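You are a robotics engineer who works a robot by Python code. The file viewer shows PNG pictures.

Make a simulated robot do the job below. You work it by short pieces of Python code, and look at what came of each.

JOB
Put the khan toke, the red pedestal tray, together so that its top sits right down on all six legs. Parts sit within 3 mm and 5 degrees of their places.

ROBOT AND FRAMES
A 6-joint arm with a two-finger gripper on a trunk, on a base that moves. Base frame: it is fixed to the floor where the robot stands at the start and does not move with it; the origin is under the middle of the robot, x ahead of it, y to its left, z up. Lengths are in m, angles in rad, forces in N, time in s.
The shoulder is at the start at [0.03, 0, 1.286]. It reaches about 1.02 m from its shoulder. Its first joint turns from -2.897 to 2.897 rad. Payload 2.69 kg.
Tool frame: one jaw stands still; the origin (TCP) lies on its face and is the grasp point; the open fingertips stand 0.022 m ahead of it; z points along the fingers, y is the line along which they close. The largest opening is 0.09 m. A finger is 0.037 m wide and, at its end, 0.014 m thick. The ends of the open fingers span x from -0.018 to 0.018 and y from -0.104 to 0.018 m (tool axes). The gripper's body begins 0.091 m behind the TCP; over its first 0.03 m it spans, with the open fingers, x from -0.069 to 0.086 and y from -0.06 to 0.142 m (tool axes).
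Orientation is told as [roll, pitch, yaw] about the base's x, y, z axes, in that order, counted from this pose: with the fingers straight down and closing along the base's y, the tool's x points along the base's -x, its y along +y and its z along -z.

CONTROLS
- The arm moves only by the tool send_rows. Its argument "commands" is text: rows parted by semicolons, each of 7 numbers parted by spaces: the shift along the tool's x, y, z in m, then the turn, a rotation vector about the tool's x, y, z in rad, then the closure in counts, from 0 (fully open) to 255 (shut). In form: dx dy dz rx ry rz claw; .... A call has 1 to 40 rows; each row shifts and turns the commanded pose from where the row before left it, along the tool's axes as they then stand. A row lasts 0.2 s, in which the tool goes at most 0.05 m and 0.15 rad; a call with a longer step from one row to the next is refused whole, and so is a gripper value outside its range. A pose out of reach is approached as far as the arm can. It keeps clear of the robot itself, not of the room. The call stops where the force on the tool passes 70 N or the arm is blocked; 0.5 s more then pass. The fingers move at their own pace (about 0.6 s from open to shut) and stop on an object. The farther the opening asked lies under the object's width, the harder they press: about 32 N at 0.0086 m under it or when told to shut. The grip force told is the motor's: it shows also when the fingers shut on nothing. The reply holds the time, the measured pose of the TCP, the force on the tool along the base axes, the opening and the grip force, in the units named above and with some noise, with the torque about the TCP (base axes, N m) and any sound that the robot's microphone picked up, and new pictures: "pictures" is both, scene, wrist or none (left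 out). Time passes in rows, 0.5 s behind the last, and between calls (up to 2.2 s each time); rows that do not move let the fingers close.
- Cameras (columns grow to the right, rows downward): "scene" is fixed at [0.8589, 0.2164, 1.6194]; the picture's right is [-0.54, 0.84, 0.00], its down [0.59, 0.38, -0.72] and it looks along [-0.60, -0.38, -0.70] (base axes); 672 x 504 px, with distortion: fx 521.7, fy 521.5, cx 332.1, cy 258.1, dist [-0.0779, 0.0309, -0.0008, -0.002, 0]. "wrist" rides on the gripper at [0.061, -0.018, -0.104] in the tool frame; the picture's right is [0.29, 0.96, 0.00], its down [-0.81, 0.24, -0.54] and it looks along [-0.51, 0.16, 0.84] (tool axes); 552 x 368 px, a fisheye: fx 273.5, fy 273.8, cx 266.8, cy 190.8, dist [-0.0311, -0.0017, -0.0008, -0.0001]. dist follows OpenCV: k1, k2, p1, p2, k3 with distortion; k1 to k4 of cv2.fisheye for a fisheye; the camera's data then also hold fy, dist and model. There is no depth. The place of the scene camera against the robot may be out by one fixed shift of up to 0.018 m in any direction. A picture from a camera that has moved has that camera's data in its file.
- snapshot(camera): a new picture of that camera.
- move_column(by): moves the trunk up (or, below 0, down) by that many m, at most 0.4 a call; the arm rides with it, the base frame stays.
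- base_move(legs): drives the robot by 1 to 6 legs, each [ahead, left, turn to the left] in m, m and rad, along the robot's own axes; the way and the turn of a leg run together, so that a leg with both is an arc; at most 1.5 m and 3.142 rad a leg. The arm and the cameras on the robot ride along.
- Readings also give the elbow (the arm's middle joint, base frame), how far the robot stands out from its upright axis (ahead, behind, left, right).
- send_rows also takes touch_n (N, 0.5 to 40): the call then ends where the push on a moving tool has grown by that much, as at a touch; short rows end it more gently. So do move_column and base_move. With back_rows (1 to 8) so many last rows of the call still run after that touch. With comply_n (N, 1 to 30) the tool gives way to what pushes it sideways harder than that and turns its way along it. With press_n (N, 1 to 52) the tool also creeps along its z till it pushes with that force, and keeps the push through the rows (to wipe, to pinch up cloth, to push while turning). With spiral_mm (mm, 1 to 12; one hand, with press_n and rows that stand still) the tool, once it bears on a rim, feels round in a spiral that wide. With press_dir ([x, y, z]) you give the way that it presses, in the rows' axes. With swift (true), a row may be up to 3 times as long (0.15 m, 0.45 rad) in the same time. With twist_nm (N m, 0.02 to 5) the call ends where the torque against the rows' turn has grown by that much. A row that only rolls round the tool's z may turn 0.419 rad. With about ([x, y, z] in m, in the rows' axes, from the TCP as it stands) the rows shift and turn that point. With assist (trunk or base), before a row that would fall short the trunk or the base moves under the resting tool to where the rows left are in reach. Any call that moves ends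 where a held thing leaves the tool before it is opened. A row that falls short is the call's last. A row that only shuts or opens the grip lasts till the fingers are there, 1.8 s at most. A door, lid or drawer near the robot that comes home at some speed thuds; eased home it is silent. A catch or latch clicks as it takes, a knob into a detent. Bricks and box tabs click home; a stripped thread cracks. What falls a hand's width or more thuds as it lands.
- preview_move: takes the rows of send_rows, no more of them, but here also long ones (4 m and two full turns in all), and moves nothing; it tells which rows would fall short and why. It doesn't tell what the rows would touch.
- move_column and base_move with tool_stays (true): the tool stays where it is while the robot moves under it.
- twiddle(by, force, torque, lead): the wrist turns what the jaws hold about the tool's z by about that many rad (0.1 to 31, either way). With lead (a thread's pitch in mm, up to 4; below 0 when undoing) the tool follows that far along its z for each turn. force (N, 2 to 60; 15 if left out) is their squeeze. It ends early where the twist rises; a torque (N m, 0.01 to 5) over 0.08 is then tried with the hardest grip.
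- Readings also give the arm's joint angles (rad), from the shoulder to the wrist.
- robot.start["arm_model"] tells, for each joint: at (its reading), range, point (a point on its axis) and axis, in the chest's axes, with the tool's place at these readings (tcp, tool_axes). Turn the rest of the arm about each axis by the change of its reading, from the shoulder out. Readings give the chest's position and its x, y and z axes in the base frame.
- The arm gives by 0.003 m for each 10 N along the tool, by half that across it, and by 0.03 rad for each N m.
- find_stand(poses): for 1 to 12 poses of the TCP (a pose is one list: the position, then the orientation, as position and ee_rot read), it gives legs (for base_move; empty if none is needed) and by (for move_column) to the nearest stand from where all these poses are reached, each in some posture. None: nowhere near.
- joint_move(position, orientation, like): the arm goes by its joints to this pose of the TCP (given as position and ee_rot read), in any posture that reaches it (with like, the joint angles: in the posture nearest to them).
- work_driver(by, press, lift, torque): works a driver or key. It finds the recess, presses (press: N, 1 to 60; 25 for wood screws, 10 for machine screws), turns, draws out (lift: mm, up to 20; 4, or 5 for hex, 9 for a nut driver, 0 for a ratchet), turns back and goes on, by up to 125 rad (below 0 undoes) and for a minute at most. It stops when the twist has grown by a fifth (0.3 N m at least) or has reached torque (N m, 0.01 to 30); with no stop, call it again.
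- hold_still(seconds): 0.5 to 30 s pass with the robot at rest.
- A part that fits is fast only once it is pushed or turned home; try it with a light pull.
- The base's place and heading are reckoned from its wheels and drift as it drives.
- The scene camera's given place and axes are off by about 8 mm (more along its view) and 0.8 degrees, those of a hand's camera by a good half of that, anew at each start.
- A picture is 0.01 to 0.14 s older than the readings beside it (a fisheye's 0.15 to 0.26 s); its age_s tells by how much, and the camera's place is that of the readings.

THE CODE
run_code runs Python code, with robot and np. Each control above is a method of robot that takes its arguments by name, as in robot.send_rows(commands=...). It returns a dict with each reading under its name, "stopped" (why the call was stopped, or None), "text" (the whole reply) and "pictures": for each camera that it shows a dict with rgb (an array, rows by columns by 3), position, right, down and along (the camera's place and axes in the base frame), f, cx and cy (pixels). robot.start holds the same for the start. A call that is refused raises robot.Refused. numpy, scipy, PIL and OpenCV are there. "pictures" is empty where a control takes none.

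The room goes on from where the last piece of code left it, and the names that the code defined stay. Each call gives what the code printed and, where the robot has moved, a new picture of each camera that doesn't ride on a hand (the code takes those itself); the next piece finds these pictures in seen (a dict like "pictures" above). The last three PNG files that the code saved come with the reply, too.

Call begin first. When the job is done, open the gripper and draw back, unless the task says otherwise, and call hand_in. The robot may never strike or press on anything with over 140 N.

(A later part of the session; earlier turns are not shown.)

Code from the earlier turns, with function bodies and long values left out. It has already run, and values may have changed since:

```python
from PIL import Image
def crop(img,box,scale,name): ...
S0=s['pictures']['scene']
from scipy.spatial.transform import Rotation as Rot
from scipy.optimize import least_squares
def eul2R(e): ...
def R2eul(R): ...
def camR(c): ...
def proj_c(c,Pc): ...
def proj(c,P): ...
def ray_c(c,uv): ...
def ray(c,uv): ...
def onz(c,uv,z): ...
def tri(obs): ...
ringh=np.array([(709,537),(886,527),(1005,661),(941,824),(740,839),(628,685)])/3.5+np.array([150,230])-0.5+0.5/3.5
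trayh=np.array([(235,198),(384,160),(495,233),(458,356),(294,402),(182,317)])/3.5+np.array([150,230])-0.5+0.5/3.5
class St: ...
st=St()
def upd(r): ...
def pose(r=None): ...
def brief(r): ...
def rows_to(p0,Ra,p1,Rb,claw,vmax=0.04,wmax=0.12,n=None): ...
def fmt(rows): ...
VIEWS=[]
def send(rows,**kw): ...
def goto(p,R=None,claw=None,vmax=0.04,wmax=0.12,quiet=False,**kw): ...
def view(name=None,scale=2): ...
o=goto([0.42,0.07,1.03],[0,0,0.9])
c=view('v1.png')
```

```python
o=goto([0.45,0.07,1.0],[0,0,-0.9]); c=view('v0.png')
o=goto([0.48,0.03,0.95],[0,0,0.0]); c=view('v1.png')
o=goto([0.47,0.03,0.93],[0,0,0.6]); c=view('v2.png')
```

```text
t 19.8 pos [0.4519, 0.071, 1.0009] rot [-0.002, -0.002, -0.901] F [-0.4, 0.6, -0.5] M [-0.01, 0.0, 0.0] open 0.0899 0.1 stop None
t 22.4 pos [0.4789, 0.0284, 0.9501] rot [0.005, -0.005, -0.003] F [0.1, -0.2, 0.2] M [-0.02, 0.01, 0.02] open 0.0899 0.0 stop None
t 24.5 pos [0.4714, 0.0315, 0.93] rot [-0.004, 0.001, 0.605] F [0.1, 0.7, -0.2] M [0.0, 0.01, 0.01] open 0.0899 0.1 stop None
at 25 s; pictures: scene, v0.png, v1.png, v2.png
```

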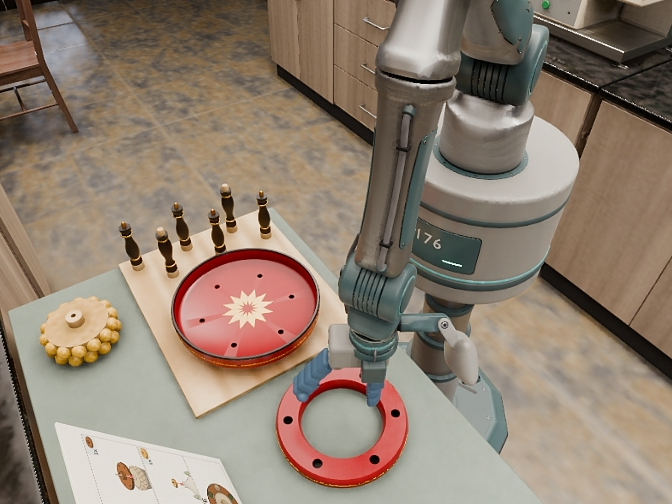

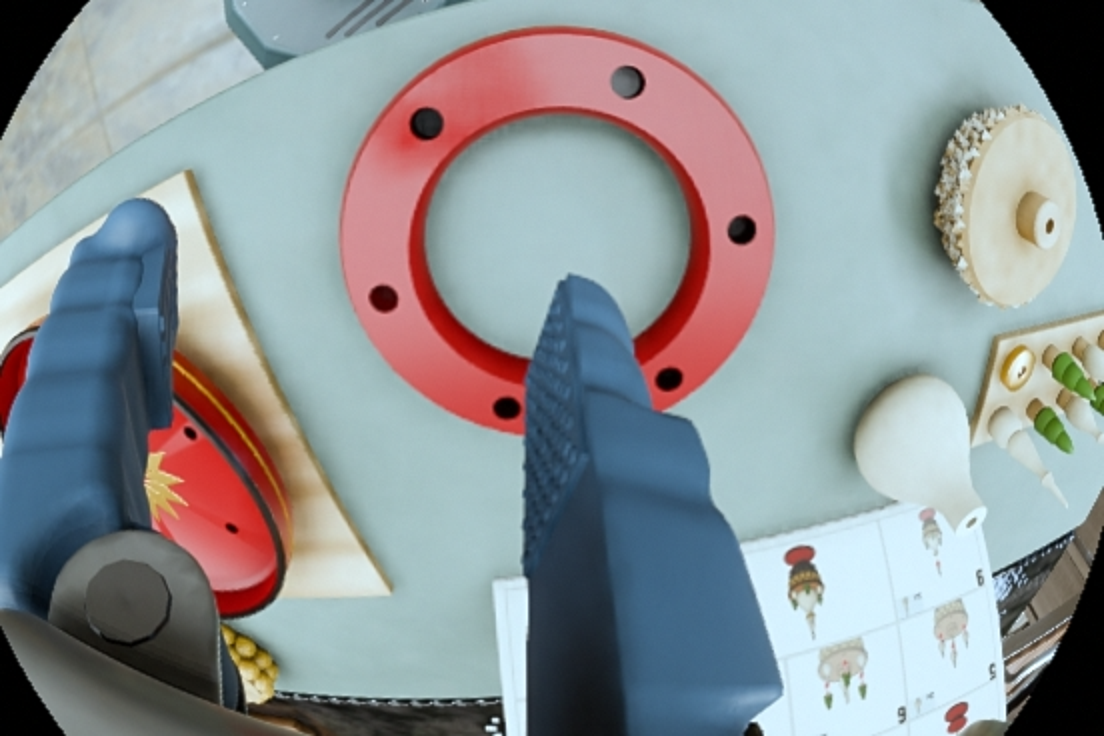

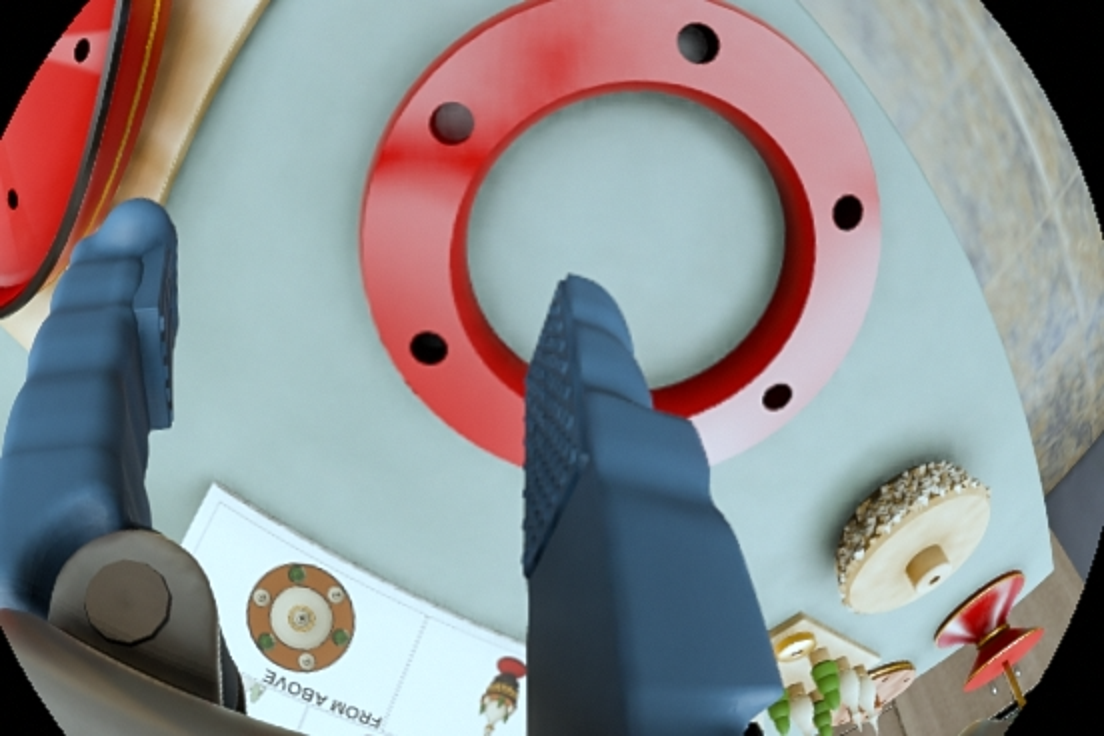

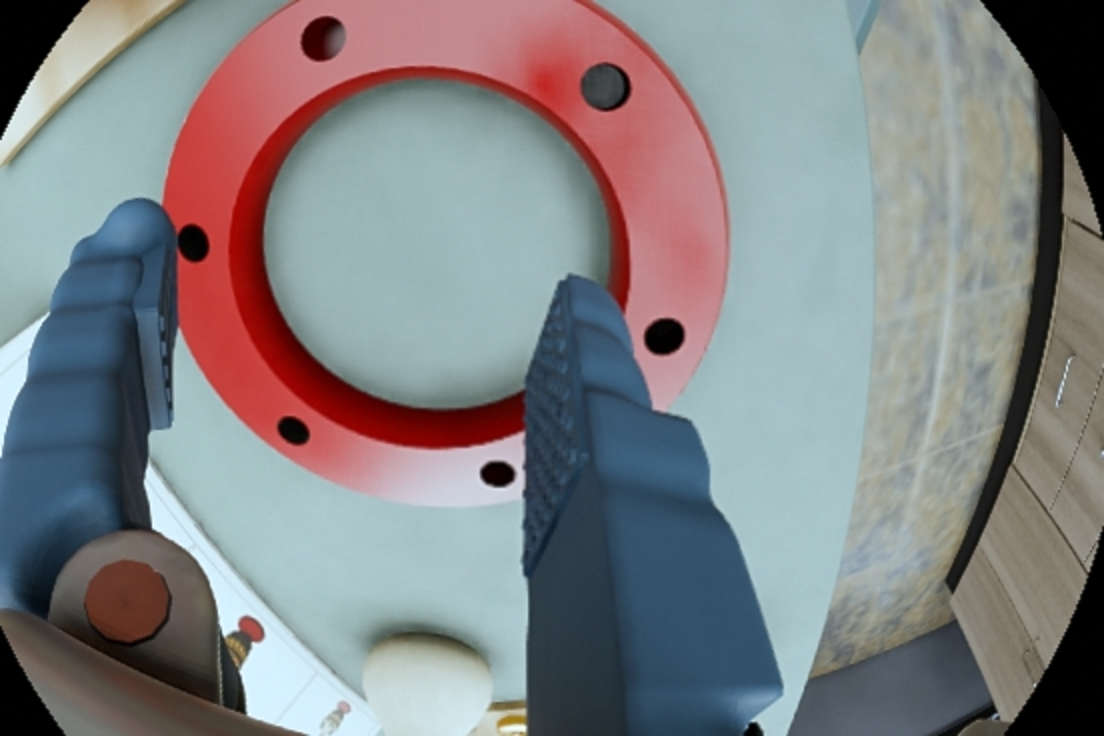

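```python
H={0:{},}
obs={2:[(232,190),(347,122),(470,208),(454,344),(341,385),(238,316)],
3:[(274,90),(429,10),(573,114),(541,278),(396,332),(270,247)],
4:[(423,68),(580,153),None,(440,380),(308,314),(286,166)],
5:[(384,298),(427,123),(628,81),(741,229),(669,378),(507,408)],
6:[(452,122),(699,43),(848,212),(777,396),None,(429,347)],
7:[(323,38),(605,86),(664,336),(498,473),(294,430),(193,242)]}
for i,l in obs.items():
    print(i,VIEWS[i]['tcp'])
    for u in l:
        if u: print('   ',onz(VIEWS[i],np.array(u)/2-0.25,0.87)[0],end='')
    print()
print(st.r['text'])
Image.fromarray(seen['scene']['rgb']).resize((1344,1008),Image.BICUBIC).save('s.png')
```

```text
2 [0.4005 0.1673 1.0603]
    [ 0.4409 -0.0103  0.87  ]    [0.3882 0.058  0.87  ]    [0.4208 0.1375 0.87  ]    [0.507  0.1487 0.87  ]    [0.5594 0.0803 0.87  ]    [0.5269 0.0001 0.87  ]
3 [0.4701 0.1313 1.0285]
    [ 0.4407 -0.0119  0.87  ]    [0.3886 0.0575 0.87  ]    [0.4213 0.1367 0.87  ]    [0.5068 0.1472 0.87  ]    [0.5593 0.0795 0.87  ]    [ 0.5266 -0.0009  0.87  ]
4 [0.4179 0.0712 1.0307]
    [ 0.4413 -0.0118  0.87  ]    [0.3888 0.0572 0.87  ]    [0.5081 0.1486 0.87  ]    [0.5603 0.0794 0.87  ]    [ 0.5275 -0.0004  0.87  ]
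5 [0.4518 0.0711 1.0009]
    [ 0.4411 -0.0115  0.87  ]    [0.3889 0.0571 0.87  ]    [0.4218 0.1368 0.87  ]    [0.5068 0.1473 0.87  ]    [0.5591 0.0793 0.87  ]    [ 0.5265 -0.0005  0.87  ]
6 [0.479  0.0281 0.95  ]
    [ 0.4407 -0.0114  0.87  ]    [0.3884 0.0578 0.87  ]    [0.4217 0.1373 0.87  ]    [0.5073 0.1477 0.87  ]    [ 0.5266 -0.0004  0.87  ]
7 [0.4713 0.0314 0.9302]
    [ 0.4702 -0.073   0.87  ]    [ 0.4171 -0.0043  0.87  ]    [0.45   0.0758 0.87  ]    [0.5356 0.0872 0.87  ]    [0.5889 0.019  0.87  ]    [ 0.5563 -0.0616  0.87  ]
t: 25.0
position: [0.4713, 0.0314, 0.9302]
ee_rot: [-0.002, 0.001, 0.604]
wrist_force: [-0.7, -0.4, 0.3]
mean force: [0.01, -0.09, 0.17]
moment: [0.01, 0.02, -0.01]
opening: 0.0899
finger_force: 0.0
joint angles: [-0.073, 0.831, 0.0, 2.114, -0.023, 0.194, -0.508]
elbow: [0.355, 0.0201, 1.5298]
trunk travel left (down, up): [-0.355, 0.185]
robot x, y, heading: [0.0008, 0.0019, -0.004]
stands out: [0.546, 0.27, 0.27, 0.27]
chest position: [0.004, -0.0005, 1.2854]
chest axes: [[1.0, 0.0, -0.0032], [0.0, 1.0, -0.0002], [0.0032, 0.0002, 1.0]]
at 25 s; pictures: s.png
```

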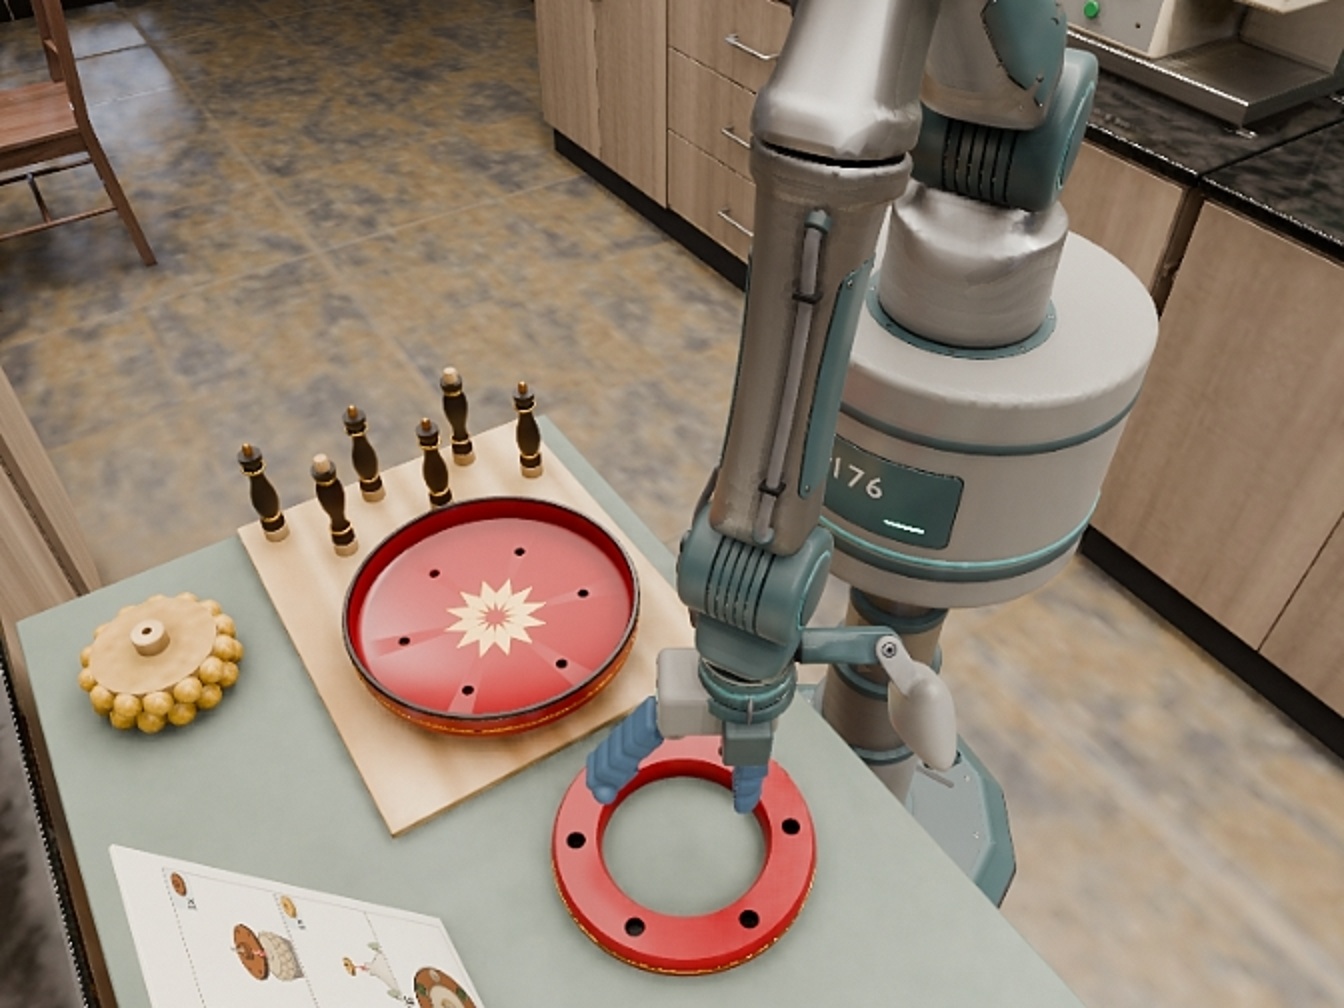

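```python
o=goto([0.47,0.03,1.03],[0,0,0.0],quiet=True); c=view()
o=goto([0.42,-0.20,1.05],[0,0,0.0]); c=view('v0.png')
o=goto([0.38,-0.24,1.04],[0,0,0.9]); c=view()
o=goto([0.42,-0.24,1.04],[0,0,-0.9]); c=view('v1.png')
o=goto([0.38,-0.33,1.04],[0,0,-1.8]); c=view('v2.png')
```

```text
t 30.0 pos [0.4175, -0.1999, 1.0505] rot [0.002, 0.0, 0.0] F [0.0, -0.5, -0.9] M [0.02, 0.0, 0.01] open 0.0899 0.1 stop None
t 32.4 pos [0.381, -0.2389, 1.0382] rot [-0.004, -0.004, 0.897] F [0.0, -0.2, -0.6] M [0.03, -0.01, 0.03] open 0.0899 0.0 stop None
t 36.3 pos [0.4221, -0.2405, 1.0403] rot [-0.006, 0.006, -0.898] F [-0.7, 0.0, 0.2] M [0.03, -0.02, -0.01] open 0.0899 0.0 stop None
t 38.8 pos [0.3785, -0.3287, 1.0385] rot [0.012, 0.003, -1.808] F [-0.7, 0.3, 1.3] M [0.01, -0.02, 0.02] open 0.0899 0.1 stop None
at 39 s; pictures: scene, v0.png, v1.png, v2.png
```

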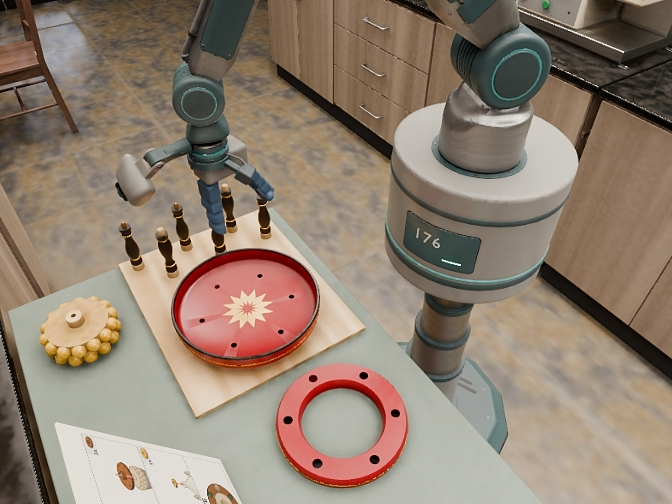

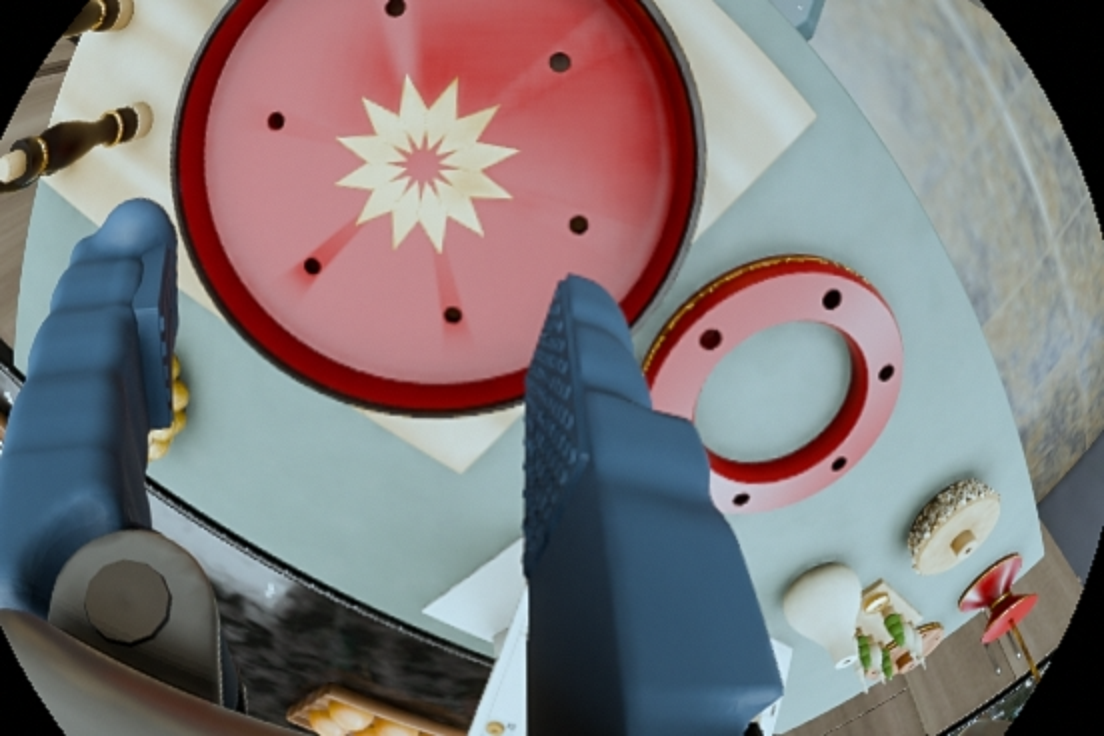

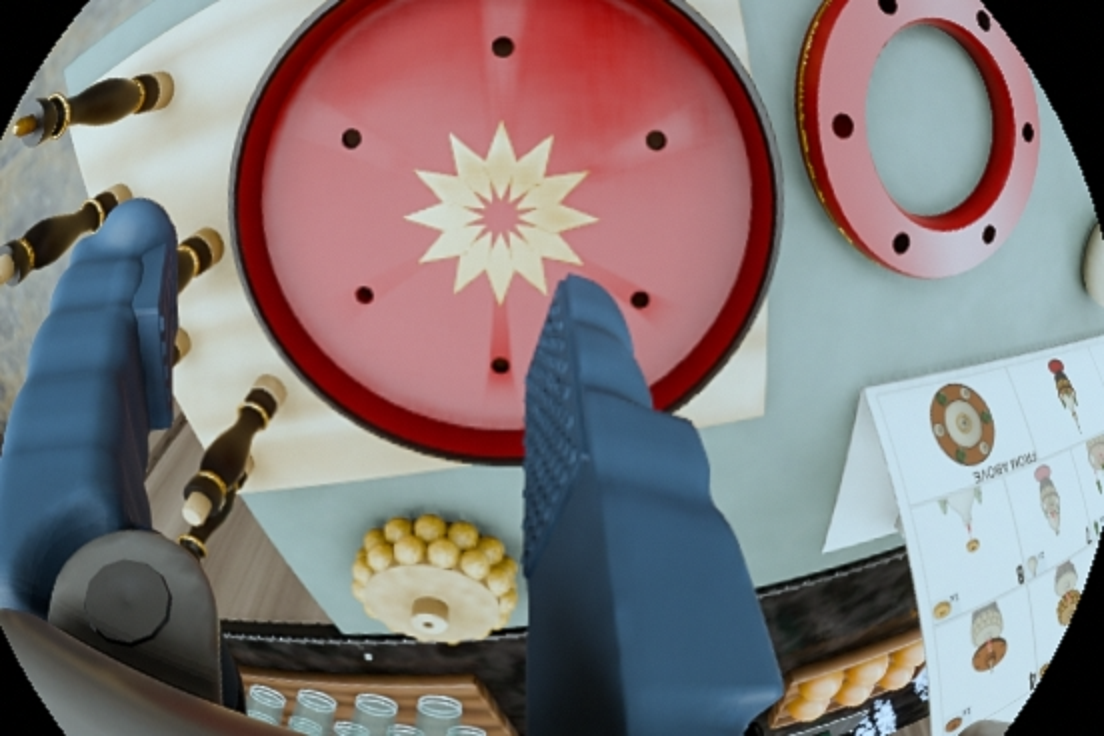

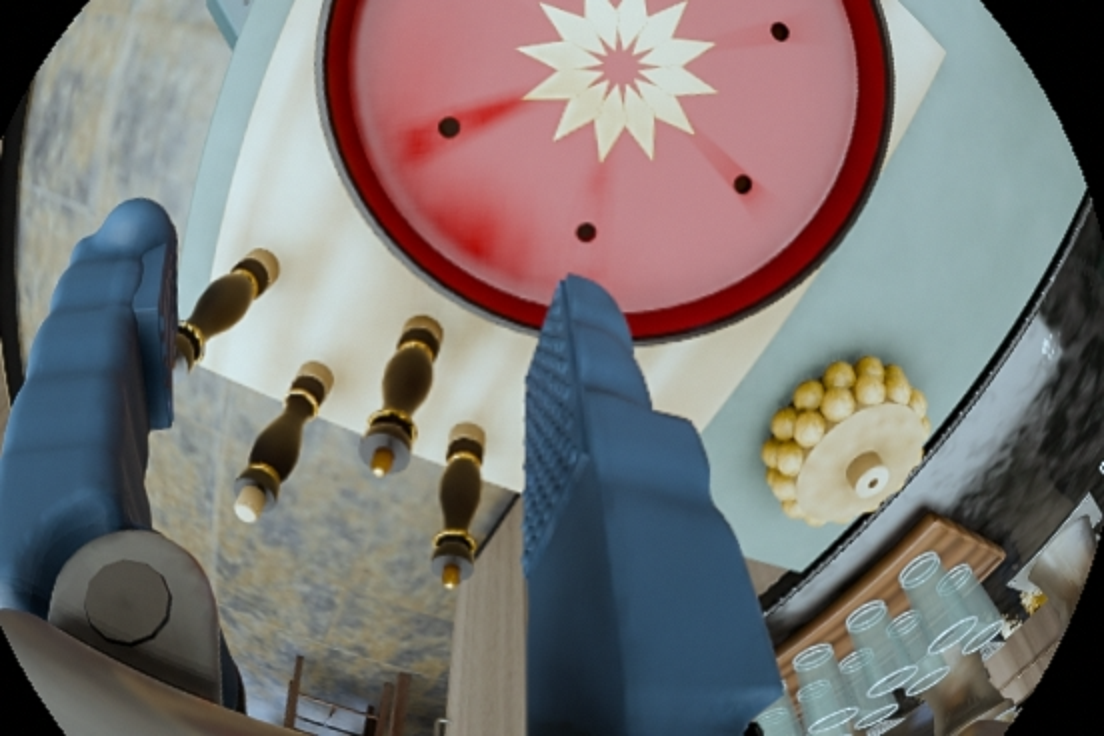

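```python
from scipy.ndimage import map_coordinates, gaussian_filter
def samp(img,uv):
    return map_coordinates(img.astype(float),[uv[...,1],uv[...,0]],order=1,mode='nearest')
def fitcirc(p):
    A=np.c_[2*p,np.ones(len(p))];b=(p**2).sum(1);x=np.linalg.lstsq(A,b,rcond=None)[0]
    return x[:2],np.sqrt(x[2]+x[0]**2+x[1]**2)
def fingermask(c):
    im=c['rgb'].astype(int); return ((im[...,2]-im[...,0])>25)&(im[...,0]<130)
def hole(c,P,r0,search=0.006,ex=np.array([1.,0,0]),ey=np.array([0,1.,0])):
    img=c['rgb'][...,0].astype(float); Hh,Ww=img.shape
    P=np.array(P,float)
    uv=proj(c,P)[0]
    if not(6<uv[0]<Ww-6 and 6<uv[1]<Hh-6): return None
    def g(d): return proj(c,P+d[:,:1]*ex+d[:,1:2]*ey)
    ang=np.linspace(0,2*np.pi,36,endpoint=False);U=np.c_[np.cos(ang),np.sin(ang)]
    best=None
    for dx in np.arange(-search,search+1e-9,0.001):
        for dy in np.arange(-search,search+1e-9,0.001):
            d=np.array([dx,dy])
            v=samp(img,g(np.r_[d+U[::3]*r0*0.6,d+U[::3]*r0*1.5]))
            sc=np.percentile(v[12:],25)-np.percentile(v[:12],75)
            if best is None or sc>best[0]: best=(sc,d)
    if best[0]<30: return None
    d=best[1]
    for it in range(3):
        rs=np.linspace(0.4*r0,1.7*r0,40);pts=[]
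        for u in U:
            q=g(d+rs[:,None]*u)
            if q[:,0].min()<0 or q[:,1].min()<0 or q[:,0].max()>Ww-1 or q[:,1].max()>Hh-1: continue
            v=samp(img,q); lo=v[:20].min(); hi=v[-8:].mean()
            if hi-lo<35: continue
            th=(lo+hi)/2; k=np.where((v[:-1]<th)&(v[1:]>=th))[0]
            if len(k)==0: continue
            k=k[-1]; rr=rs[k]+(th-v[k])/(v[k+1]-v[k])*(rs[1]-rs[0]); pts.append(d+rr*u)
        if len(pts)<33: return None
        pts=np.array(pts); d,rr=fitcirc(pts)
    res=np.std(np.linalg.norm(pts-d,axis=1))
    Q=P+d[0]*ex+d[1]*ey
    return dict(P=Q,uv=proj(c,Q)[0],r=rr,res=res)
def hexpts(cx,cy,z,a,r=0.085):
    k=a+np.arange(6)*np.pi/3
    return np.c_[cx+r*np.cos(k),cy+r*np.sin(k),np.full(6,z)]
init={'r1':[0.474,0.068,0.87,np.radians(7.5)],'r2':[0.503,0.007,0.87,np.radians(7.5)],'t':[0.409,-0.257,0.875,np.radians(24)]}
OBS=[]
for i,c in enumerate(VIEWS):
    for nm in (('r1' if i<=6 else 'r2'),'t'):
        for k,P in enumerate(hexpts(*init[nm])):
            v=P-c['position']
            if -v[2]/np.linalg.norm(v)<0.6: continue
            h=hole(c,P,0.0068 if nm!='t' else 0.0048)
            if h and h['res']<0.0004:
                OBS.append((i,nm,k,h['uv'])); print(i,nm,k,h['P'],round(h['r'],4),round(h['res'],5))
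```

```text
0 r1 3 [0.3858 0.0537 0.87  ] 0.0065 0.00012
0 r1 4 [ 0.4375 -0.0143  0.87  ] 0.0064 0.00021
0 t 2 [ 0.3459 -0.2082  0.875 ] 0.0048 0.0001
0 t 3 [ 0.337  -0.2942  0.875 ] 0.0048 0.00016
0 t 4 [ 0.4071 -0.3453  0.875 ] 0.0047 7e-05
1 r1 1 [0.5057 0.1453 0.87  ] 0.0063 0.00014
1 r1 2 [0.4208 0.1348 0.87  ] 0.0065 0.00016
1 r1 3 [0.3879 0.0557 0.87  ] 0.0067 0.00011
1 r1 4 [ 0.4401 -0.0127  0.87  ] 0.0069 0.00013
1 t 1 [ 0.4267 -0.1753  0.875 ] 0.0049 8e-05
1 t 2 [ 0.3472 -0.2108  0.875 ] 0.005 8e-05
1 t 3 [ 0.3382 -0.2977  0.875 ] 0.0049 8e-05
2 r1 0 [0.5597 0.0798 0.87  ] 0.0068 0.0001
2 r1 1 [0.5071 0.1485 0.87  ] 0.007 0.0001
2 r1 2 [0.4218 0.1374 0.87  ] 0.0071 0.00018
2 r1 3 [0.3887 0.0576 0.87  ] 0.0072 0.00013
2 r1 4 [ 0.4415 -0.0113  0.87  ] 0.0071 0.00011
2 r1 5 [0.5271 0.0001 0.87  ] 0.0069 7e-05
3 r1 0 [0.5596 0.079  0.87  ] 0.007 8e-05
3 r1 1 [0.5071 0.1473 0.87  ] 0.0069 0.00026
3 r1 2 [0.4218 0.1368 0.87  ] 0.0074 9e-05
3 r1 4 [ 0.441  -0.0119  0.87  ] 0.0072 9e-05
3 r1 5 [ 0.5267 -0.0008  0.87  ] 0.007 5e-05
3 t 1 [ 0.426  -0.1796  0.875 ] 0.0049 0.00014
4 r1 0 [0.5609 0.0798 0.87  ] 0.007 9e-05
4 r1 1 [0.5081 0.1484 0.87  ] 0.0069 0.00015
4 r1 3 [0.3889 0.0575 0.87  ] 0.0073 0.00011
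4 r1 4 [ 0.4416 -0.0112  0.87  ] 0.0074 0.00012
4 r1 5 [ 0.5276 -0.0001  0.87  ] 0.0071 7e-05
5 r1 0 [0.5595 0.0789 0.87  ] 0.007 9e-05
5 r1 1 [0.5073 0.1474 0.87  ] 0.0071 8e-05
5 r1 2 [0.422  0.1364 0.87  ] 0.0073 0.00012
5 r1 3 [0.3888 0.0567 0.87  ] 0.0073 7e-05
5 r1 4 [ 0.441  -0.0119  0.87  ] 0.0071 8e-05
5 r1 5 [ 0.5262 -0.0009  0.87  ] 0.0068 0.00024
5 t 1 [ 0.426  -0.1787  0.875 ] 0.0047 8e-05
6 r1 1 [0.5076 0.1479 0.87  ] 0.007 0.00014
6 r1 2 [0.4219 0.1372 0.87  ] 0.0072 8e-05
6 r1 3 [0.3885 0.0575 0.87  ] 0.0073 6e-05
6 r1 4 [ 0.4412 -0.0116  0.87  ] 0.0075 7e-05
6 r1 5 [ 0.5272 -0.0006  0.87  ] 0.0072 8e-05
6 t 1 [ 0.4259 -0.1798  0.875 ] 0.0052 0.0001
7 r2 0 [0.5895 0.0189 0.87  ] 0.0072 7e-05
7 r2 1 [0.5362 0.0874 0.87  ] 0.007 0.00013
7 r2 2 [0.45   0.0759 0.87  ] 0.0072 7e-05
7 r2 3 [ 0.4171 -0.0041  0.87  ] 0.0075 8e-05
7 r2 4 [ 0.4704 -0.0731  0.87  ] 0.0074 8e-05
7 r2 5 [ 0.5567 -0.0614  0.87  ] 0.0072 0.00023
8 r2 0 [0.5885 0.0172 0.87  ] 0.007 9e-05
8 r2 2 [0.4501 0.0743 0.87  ] 0.0072 0.00011
8 r2 3 [ 0.4174 -0.0057  0.87  ] 0.0074 6e-05
8 r2 4 [ 0.4704 -0.0743  0.87  ] 0.0072 0.00012
8 r2 5 [ 0.556  -0.0627  0.87  ] 0.0071 9e-05
8 t 1 [ 0.4263 -0.1793  0.875 ] 0.005 7e-05
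9 r2 0 [0.5872 0.0181 0.87  ] 0.0064 0.00022
9 r2 1 [0.5345 0.0859 0.87  ] 0.0065 0.00018
9 r2 2 [0.4499 0.0749 0.87  ] 0.0067 0.00016
9 r2 3 [ 0.4173 -0.0041  0.87  ] 0.0069 0.00013
9 r2 4 [ 0.4698 -0.0722  0.87  ] 0.007 0.00013
9 t 1 [ 0.4266 -0.173   0.875 ] 0.005 0.0001
9 t 2 [ 0.3469 -0.2082  0.875 ] 0.0052 7e-05
9 t 4 [ 0.4083 -0.3468  0.875 ] 0.005 0.0001
10 r2 4 [ 0.4692 -0.0724  0.87  ] 0.0068 0.00015
10 r2 5 [ 0.5549 -0.0608  0.87  ] 0.0065 0.00015
10 t 1 [ 0.4259 -0.1727  0.875 ] 0.0048 0.00012
10 t 2 [ 0.3459 -0.2081  0.875 ] 0.005 8e-05
10 t 3 [ 0.3366 -0.295   0.875 ] 0.0052 9e-05
10 t 4 [ 0.4075 -0.3466  0.875 ] 0.005 7e-05
11 r2 0 [0.5877 0.0198 0.87  ] 0.0068 0.00025
11 r2 1 [0.5351 0.0882 0.87  ] 0.0069 0.00025
11 r2 2 [0.45   0.0767 0.87  ] 0.0068 0.0003
11 r2 4 [ 0.4699 -0.0713  0.87  ] 0.0071 8e-05
11 r2 5 [ 0.5551 -0.0598  0.87  ] 0.0069 8e-05
11 t 1 [ 0.4267 -0.1729  0.875 ] 0.0051 5e-05
11 t 2 [ 0.3469 -0.2086  0.875 ] 0.0052 8e-05
11 t 3 [ 0.3377 -0.2957  0.875 ] 0.0052 7e-05
11 t 4 [ 0.4084 -0.347   0.875 ] 0.005 9e-05
12 t 3 [ 0.3369 -0.2945  0.875 ] 0.0052 6e-05
12 t 4 [ 0.4074 -0.3456  0.875 ] 0.005 9e-05
at 39 s; pictures: none, as the robot has not moved
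```

```python
init['t']=[0.4155,-0.2555,0.883,np.radians(23.5)]
init['r1'][2]=0.871;init['r2'][2]=0.871
def collect(idx=None):
    O=[]
    for i,c in enumerate(VIEWS):
        if idx is not None and i not in idx: continue
        for nm in (('r1' if i<=6 else 'r2'),'t'):
            for k,P in enumerate(hexpts(*init[nm])):
                v=P-c['position']
                if -v[2]/np.linalg.norm(v)<0.62: continue
                h=hole(c,P,0.007 if nm!='t' else 0.0049)
                if h and h['res']<0.0002: O.append((i,nm,k,h['uv']))
    return O
OBS=collect();print(len(OBS))
Rtc0=eul2R(VIEWS[0]['eul']).T@camR(VIEWS[0]); ptc0=np.array([0.061,-0.018,-0.104])
def campose(c,x,mode):
    if mode=='cam':
        R=camR(c); return c['position']+R@x[:3], R@Rot.from_rotvec(x[3:6]).as_matrix()
    Rt=eul2R(c['eul']); R=Rt@Rtc0
    return c['tcp']+Rt@ptc0+R@x[:3], R@Rot.from_rotvec(x[3:6]).as_matrix()
def resid(x,mode):
    out=[]
    H={nm:hexpts(*x[6+4*j:10+4*j],r=x[18]) for j,nm in enumerate(['r1','r2','t'])}
    for i,nm,k,uv in OBS:
        p,R=campose(VIEWS[i],x,mode)
        out.append(proj_c(VIEWS[i],(H[nm][k]-p)@R)[0]-uv)
    return np.concatenate(out)
x0=np.r_[np.zeros(6),init['r1'],init['r2'],init['t'],0.085]
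for mode in('cam','tcp'):
    f=least_squares(resid,x0,args=(mode,),x_scale=0.001)
    J=f.jac;sd=np.sqrt(np.diag(np.linalg.inv(J.T@J)))*np.std(f.fun)
    print(mode,'rms',np.sqrt(np.mean(f.fun**2)));print(f.x);print(sd)
    e=f.fun.reshape(-1,2)
    for i in range(len(VIEWS)):
        m=[j for j,o in enumerate(OBS) if o[0]==i]; print('  ',i,len(m),e[m].mean(0),e[m].std(0))
    if mode=='cam': fc=f
    else: ft=f
for c in VIEWS:
    R=eul2R(c['eul']); print('rel',R.T@(c['position']-c['tcp'])-ptc0,'base',(c['position']-c['tcp'])-R@ptc0,Rot.from_matrix(camR(c)@(R@Rtc0).T).as_rotvec())
```

```text
84
cam rms 0.3824816854991144
[-0.0008 -0.0277  0.0405 -0.0071  0.0015  0.0037  0.4743  0.0681  0.8223  0.1269  0.5025  0.006   0.8235  0.1309  0.4163 -0.2596  0.8305  0.4158
  0.086 ]
[0.0002 0.0063 0.0098 0.0008 0.0006 0.0005 0.0001 0.0001 0.0115 0.001  0.0002 0.0002 0.0116 0.0012 0.0001 0.0001 0.0116 0.0009 0.0001]
   0 4 [-0.1307  0.7452] [0.0346 0.1347]
   1 10 [0.475  0.0446] [0.104  0.1035]
   2 7 [-0.5236 -0.1054] [0.134  0.0685]
   3 5 [-0.2255  0.1122] [0.2478 0.0967]
   4 5 [ 0.0077 -0.7334] [0.1655 0.1008]
   5 6 [ 0.4699 -0.0105] [0.0976 0.1794]
   6 6 [0.2584 0.1574] [0.2939 0.2467]
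   7 5 [-0.0802  0.0193] [0.196  0.2671]
   8 7 [0.6013 0.039 ] [0.2789 0.1723]
   9 9 [-0.2477 -0.4006] [0.2342 0.1587]
   10 8 [-0.1679  0.2467] [0.159  0.2886]
   11 8 [-0.4107  0.0117] [0.0927 0.306 ]
   12 4 [-0.233   0.1951] [0.2186 0.1602]
tcp rms 0.4176441295701223
[-0.002  -0.013   0.0176 -0.0062  0.0026  0.0033  0.4742  0.0675  0.8496  0.1263  0.5029  0.007   0.8496  0.1313  0.4163 -0.2595  0.8576  0.4153
  0.086 ]
[0.0002 0.0056 0.0087 0.0009 0.0007 0.0006 0.0001 0.0001 0.0102 0.0011 0.0002 0.0002 0.0102 0.0013 0.0001 0.0001 0.0103 0.001  0.0001]
   0 4 [0.1071 0.5818] [0.0842 0.1987]
   1 10 [ 0.3137 -0.0573] [0.1169 0.0676]
   2 7 [0.8356 0.2471] [0.2101 0.2327]
   3 5 [ 0.0417 -0.6011] [0.4482 0.217 ]
   4 5 [-0.7768  0.1193] [0.1718 0.165 ]
   5 6 [-0.8685  0.4366] [0.3474 0.1662]
   6 6 [0.1233 0.0474] [0.2979 0.1941]
   7 5 [ 0.2964 -0.0956] [0.1848 0.2115]
   8 7 [-0.1397  0.3407] [0.1201 0.1245]
   9 9 [-0.0966  0.037 ] [0.2444 0.1067]
   10 8 [-0.1907 -0.4033] [0.1728 0.1588]
   11 8 [-0.0581 -0.4136] [0.0823 0.1118]
   12 4 [0.2345 0.0118] [0.1406 0.05  ]
rel [-0.0001 -0.0007  0.0008] base [ 0.0001 -0.0007 -0.0008] [ 0. -0.  0.]
rel [ 0.0004 -0.0015 -0.0004] base [-0.0004 -0.0015  0.0004] [ 0.0002 -0.0007  0.0019]
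rel [ 0.0001  0.0016 -0.0004] base [-0.0001  0.0016  0.0004] [ 0.0008 -0.0005  0.    ]
rel [ 0.0012  0.0007 -0.0007] base [-0.0012  0.0007  0.0007] [-0.0024 -0.0009  0.0004]
rel [-0.0008 -0.0012 -0.0016] base [ 0.0014 -0.0001  0.0016] [ 0.0007 -0.0011  0.0011]
rel [-0.0007 -0.0024  0.0003] base [-0.0014 -0.002  -0.0003] [ 0.0014 -0.0019 -0.0007]
rel [-0.0001 -0.0001 -0.0002] base [ 0.0001 -0.0001  0.0002] [-0.0028 -0.0003 -0.0006]
rel [ 0.0004 -0.0006 -0.0011] base [ 0.     -0.0007  0.0011] [-0.0032 -0.0009  0.    ]
rel [-0.0003 -0.0023 -0.0007] base [ 0.0003 -0.0023  0.0007] [-0.0001 -0.0004  0.001 ]
rel [-0.0006 -0.0003  0.0006] base [ 0.0006 -0.0003 -0.0006] [-0.0005 -0.0005 -0.001 ]
rel [ 0.0005 -0.001  -0.0016] base [ 0.0005 -0.001   0.0016] [-0.0024  0.0011  0.0004]
rel [ 0.0008 -0.0016  0.0002] base [-0.0017 -0.0004 -0.0001] [-0.0004 -0.0033  0.0021]
rel [-0.0006 -0.0004  0.0009] base [-0.0005 -0.0005 -0.0009] [0.0013 0.0007 0.0016]
at 39 s; pictures: none, as the robot has not moved
```

```python
o=goto([0.40,-0.22,1.07],[0,0,-0.3],quiet=True)
o=goto([0.46,-0.22,1.03],[0,0.5,0]); c=view('v0.png')
o=goto([0.47,-0.10,1.03],[0.5,0,0]); c=view()
o=goto([0.44,-0.12,1.03],[-0.5,0,0]); c=view()
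o=goto([0.56,0.03,1.02],[0,0.5,0]); c=view()
o=goto([0.44,0.02,1.0],[0,-0.4,0]); c=view('v1.png')
Rs=camR(S0); Rg=np.c_[Rs[:,2],Rs[:,0],Rs[:,1]]
print(np.linalg.det(Rg),R2eul(Rg))
pg=S0['position']+0.45*Rs[:,2]+0.08*Rs[:,1]
o=goto(pg,Rg); print(o['text'])
G=[]
for cl in (0,120,170,200,230,255):
    st.claw=cl
    o=send([[0]*6+[cl]]*4); print(cl,o['opening'],o['finger_force'])
    G.append((cl,o['opening'],robot.snapshot(camera='scene')['pictures']['scene']['rgb'],robot.snapshot(camera='wrist')['pictures']['wrist']['rgb']))
im=np.vstack([np.hstack([g[2][150:420,190:520] for g in G[:3]]),np.hstack([g[2][150:420,190:520] for g in G[3:]])])
Image.fromarray(im).resize((im.shape[1]*3//2,im.shape[0]*3//2),Image.BICUBIC).save('g.png')
```

```text
t 43.9 pos [0.4594, -0.219, 1.0297] rot [0.007, 0.502, 0.001] F [0.7, 0.2, 0.0] M [0.01, -0.01, -0.01] open 0.0899 0.2 stop None
t 46.1 pos [0.4699, -0.1022, 1.0295] rot [0.496, 0.0, 0.005] F [0.0, 0.8, 0.3] M [0.01, -0.01, -0.01] open 0.0899 0.2 stop None
t 49.6 pos [0.4408, -0.1187, 1.0315] rot [-0.501, 0.0, 0.0] F [-0.3, 1.1, 0.0] M [-0.04, 0.02, 0.0] open 0.0899 0.1 stop None
t 51.7 pos [0.5599, 0.0312, 1.0196] rot [0.001, 0.498, 0.002] F [-0.9, 0.4, 1.4] M [0.0, -0.03, -0.01] open 0.0899 0.0 stop None
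t 54.2 pos [0.4672, 0.0216, 1.0058] rot [0.001, -0.2, -0.001] F [0.6, 0.6, 0.2] M [-0.03, 0.0, -0.02] open 0.0899 0.1 stop None
0.999999999999999 [-0.     -0.7726  0.5674]
t 57.2 pos [0.6342, 0.0766, 1.2457] rot [-0.005, -0.765, 0.576] F [0.0, 0.3, -0.6] M [-0.01, -0.03, 0.0] open 0.0899 0.0 stop None
t: 57.2
position: [0.6342, 0.0766, 1.2457]
ee_rot: [-0.005, -0.765, 0.576]
wrist_force: [0.0, 0.3, -0.6]
moment: [-0.01, -0.03, 0.0]
opening: 0.0899
finger_force: 0.0
joint angles: [0.028, 0.333, 0.0, 2.028, 1.328, 0.412, -1.766]
elbow: [0.1998, -0.0036, 1.6567]
joints allow a turn about the tool's z of: [4.712, -1.222]
trunk travel left (down, up): [-0.355, 0.185]
robot x, y, heading: [0.0008, 0.0019, -0.004]
stands out: [0.703, 0.27, 0.27, 0.27]
chest position: [0.0027, 0.0006, 1.2856]
chest axes: [[1.0, 0.0, -0.0028], [0.0, 1.0, 0.0], [0.0028, 0.0, 1.0]]
0 0.0899 0.0
120 0.0477 0.1
170 0.0295 0.0
200 0.0194 0.1
230 0.0091 0.0
255 0.0 23.7
at 65 s; pictures: scene, v0.png, v1.png, g.png
```

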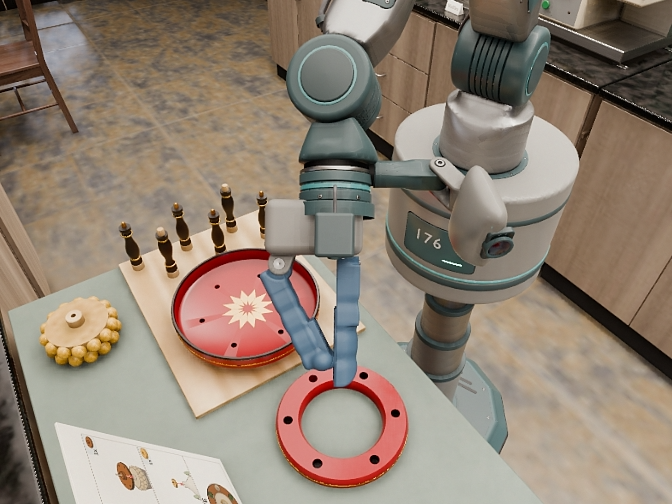

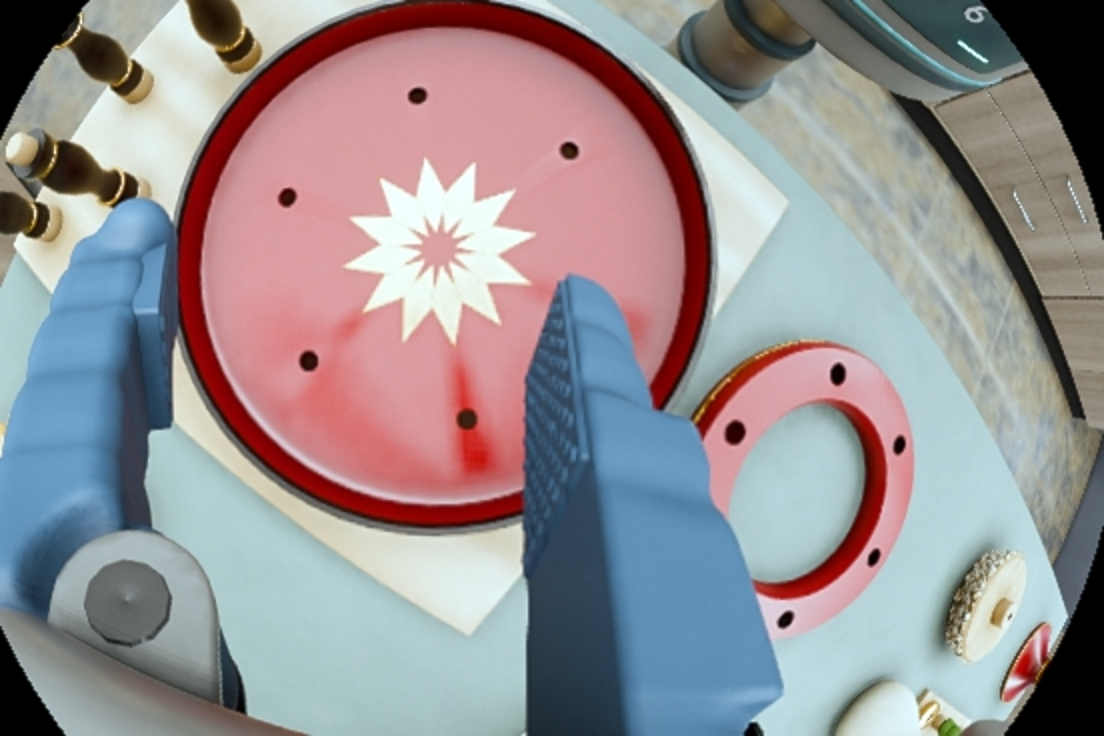

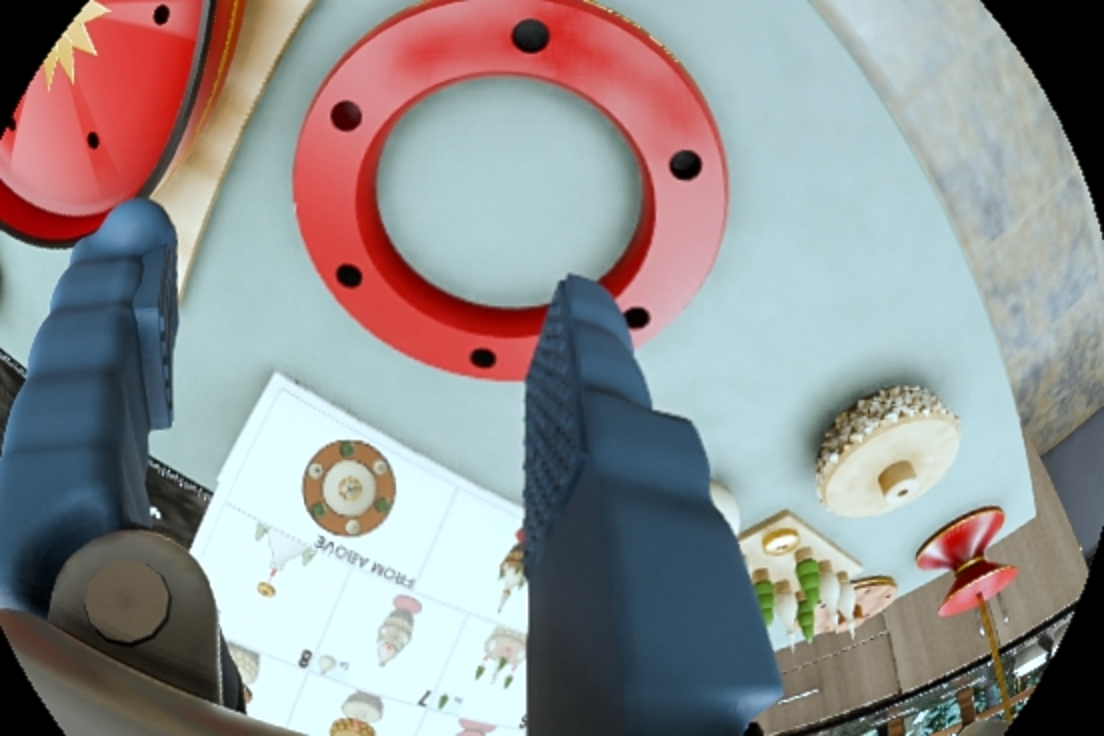

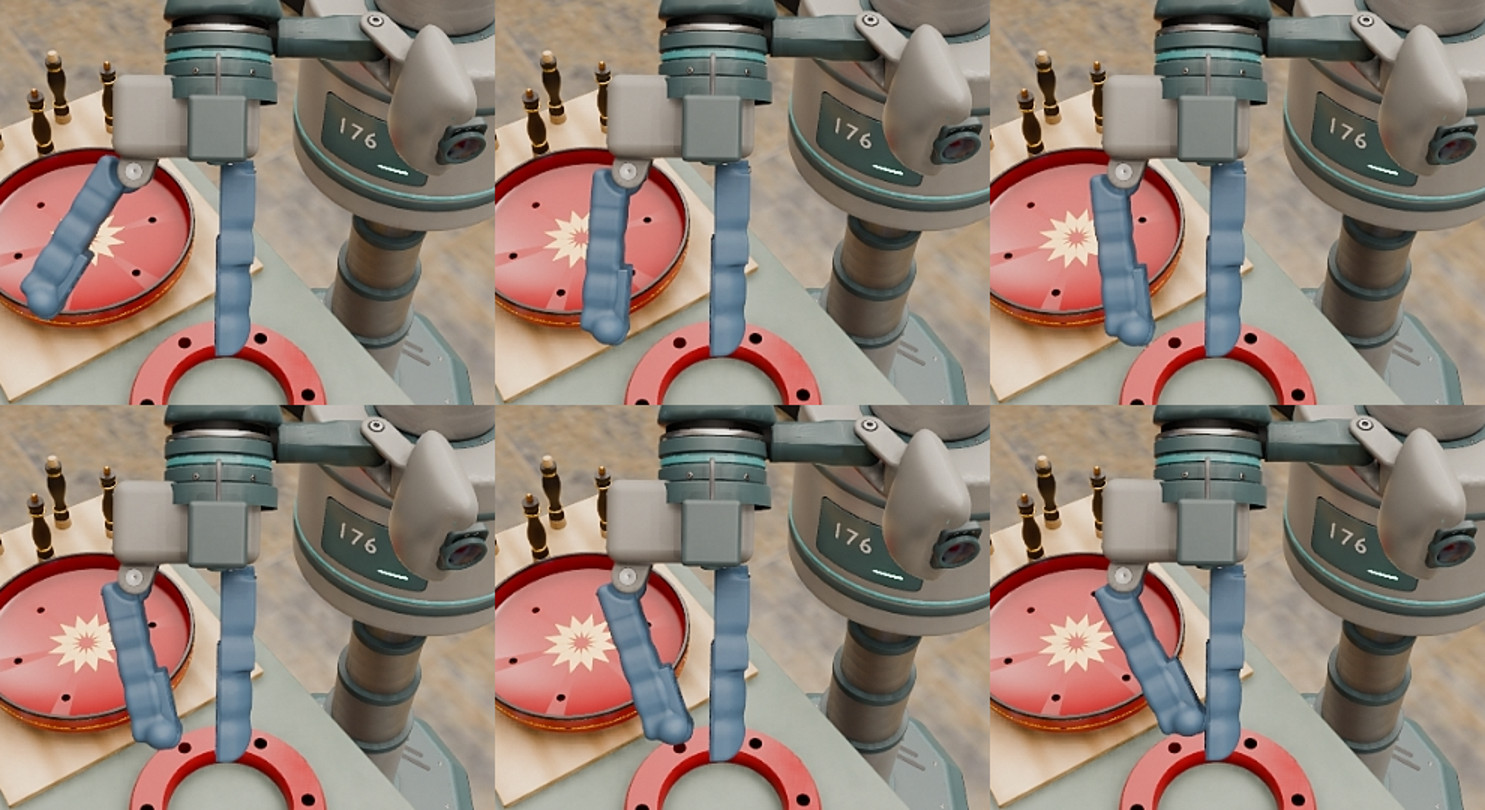

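```python
im=np.hstack([g[2][240:400,240:380] for g in (G[1],G[3],G[5])])
Image.fromarray(im).resize((im.shape[1]*4,im.shape[0]*4),Image.BICUBIC).save('g.png')
im=np.vstack([np.hstack([g[3][60:368,60:400] for g in G[1:3]]),np.hstack([g[3][60:368,60:400] for g in (G[3],G[5])])])
Image.fromarray(im).resize((im.shape[1]*2,im.shape[0]*2),Image.BICUBIC).save('g2.png')
OBS=collect();print(len(OBS))
for mode in('cam','tcp'):
    f=least_squares(resid,x0,args=(mode,),x_scale=0.001)
    J=f.jac;sd=np.sqrt(np.diag(np.linalg.inv(J.T@J)))*np.std(f.fun)
    print(mode,'rms',np.sqrt(np.mean(f.fun**2)));print(f.x);print(sd)
    e=f.fun.reshape(-1,2)
    for i in range(len(VIEWS)):
        m=[j for j,o in enumerate(OBS) if o[0]==i]; print('  ',i,len(m),e[m].mean(0),e[m].std(0))
    if mode=='cam': fc=f
    else: ft=f
```

```text
123
cam rms 0.38649063255637883
[-0.0007 -0.0005 -0.0016 -0.0062  0.0016  0.0035  0.4743  0.0682  0.8722  0.127   0.5024  0.0064  0.8731  0.1317  0.4162 -0.2596  0.8808  0.4156
  0.086 ]
[0.0002 0.0002 0.0002 0.0007 0.0005 0.0004 0.0001 0.0001 0.0003 0.001  0.0001 0.0001 0.0002 0.0009 0.0001 0.0001 0.0002 0.0008 0.0001]
   0 4 [-0.1286  0.733 ] [0.06   0.0959]
   1 10 [ 0.4298 -0.0135] [0.1367 0.139 ]
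   2 7 [-0.7365 -0.1113] [0.169  0.0768]
   3 5 [-0.2399  0.144 ] [0.2892 0.0626]
   4 5 [ 0.1578 -0.6108] [0.1782 0.1255]
   5 6 [ 0.3828 -0.0293] [0.1426 0.2264]
   6 6 [0.2386 0.1787] [0.3691 0.2481]
   7 5 [ 0.0188 -0.3769] [0.133  0.1179]
   8 7 [ 0.6425 -0.2335] [0.0792 0.1116]
   9 9 [-0.2292 -0.5222] [0.2813 0.15  ]
   10 8 [-0.2203  0.2362] [0.1349 0.2597]
   11 8 [-0.7426 -0.3544] [0.0449 0.1819]
   12 4 [0.1332 0.1865] [0.2365 0.1717]
   13 10 [0.0844 0.1615] [0.0991 0.0769]
   14 5 [0.5036 0.0346] [0.1486 0.1296]
   15 10 [-0.0347  0.1846] [0.3625 0.1086]
   16 8 [0.0734 0.2891] [0.1232 0.1172]
   17 6 [-0.2179  0.3786] [0.2277 0.0411]
tcp rms 0.5128356497136172
[-0.0016 -0.0011 -0.0005 -0.0051  0.0016  0.0014  0.4742  0.0676  0.8713  0.1277  0.5024  0.0073  0.8715  0.1323  0.4164 -0.2592  0.8795  0.4164
  0.0859]
[0.0002 0.0003 0.0002 0.0009 0.0007 0.0006 0.0002 0.0001 0.0003 0.0013 0.0002 0.0001 0.0003 0.0011 0.0001 0.0001 0.0003 0.001  0.0001]
   0 4 [0.2251 0.8608] [0.0819 0.2275]
   1 10 [0.4423 0.0474] [0.0517 0.1342]
   2 7 [0.8066 0.1166] [0.1156 0.2923]
   3 5 [ 0.202  -0.7058] [0.3366 0.1891]
   4 5 [-0.6771  0.1548] [0.149  0.1204]
   5 6 [-1.0217  0.3945] [0.3266 0.2556]
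   6 6 [0.1436 0.0926] [0.2941 0.1999]
   7 5 [ 0.6152 -0.3595] [0.2257 0.32  ]
   8 7 [ 0.0366 -0.0162] [0.1019 0.1116]
   9 9 [0.1743 0.1705] [0.1861 0.1466]
   10 8 [-0.2041 -0.11  ] [0.1746 0.1569]
   11 8 [ 0.0168 -0.6097] [0.1085 0.1029]
   12 4 [ 0.6413 -0.0921] [0.126  0.0968]
   13 10 [-0.6422 -0.6958] [0.2677 0.1582]
   14 5 [ 0.6376 -0.2964] [0.1925 0.1456]
   15 10 [ 0.071 -0.059] [0.2066 0.1694]
   16 8 [-0.6668  0.9326] [0.2355 0.1269]
   17 6 [-0.3038  0.5566] [0.4269 0.1639]
at 65 s; pictures: g.png, g2.png
```

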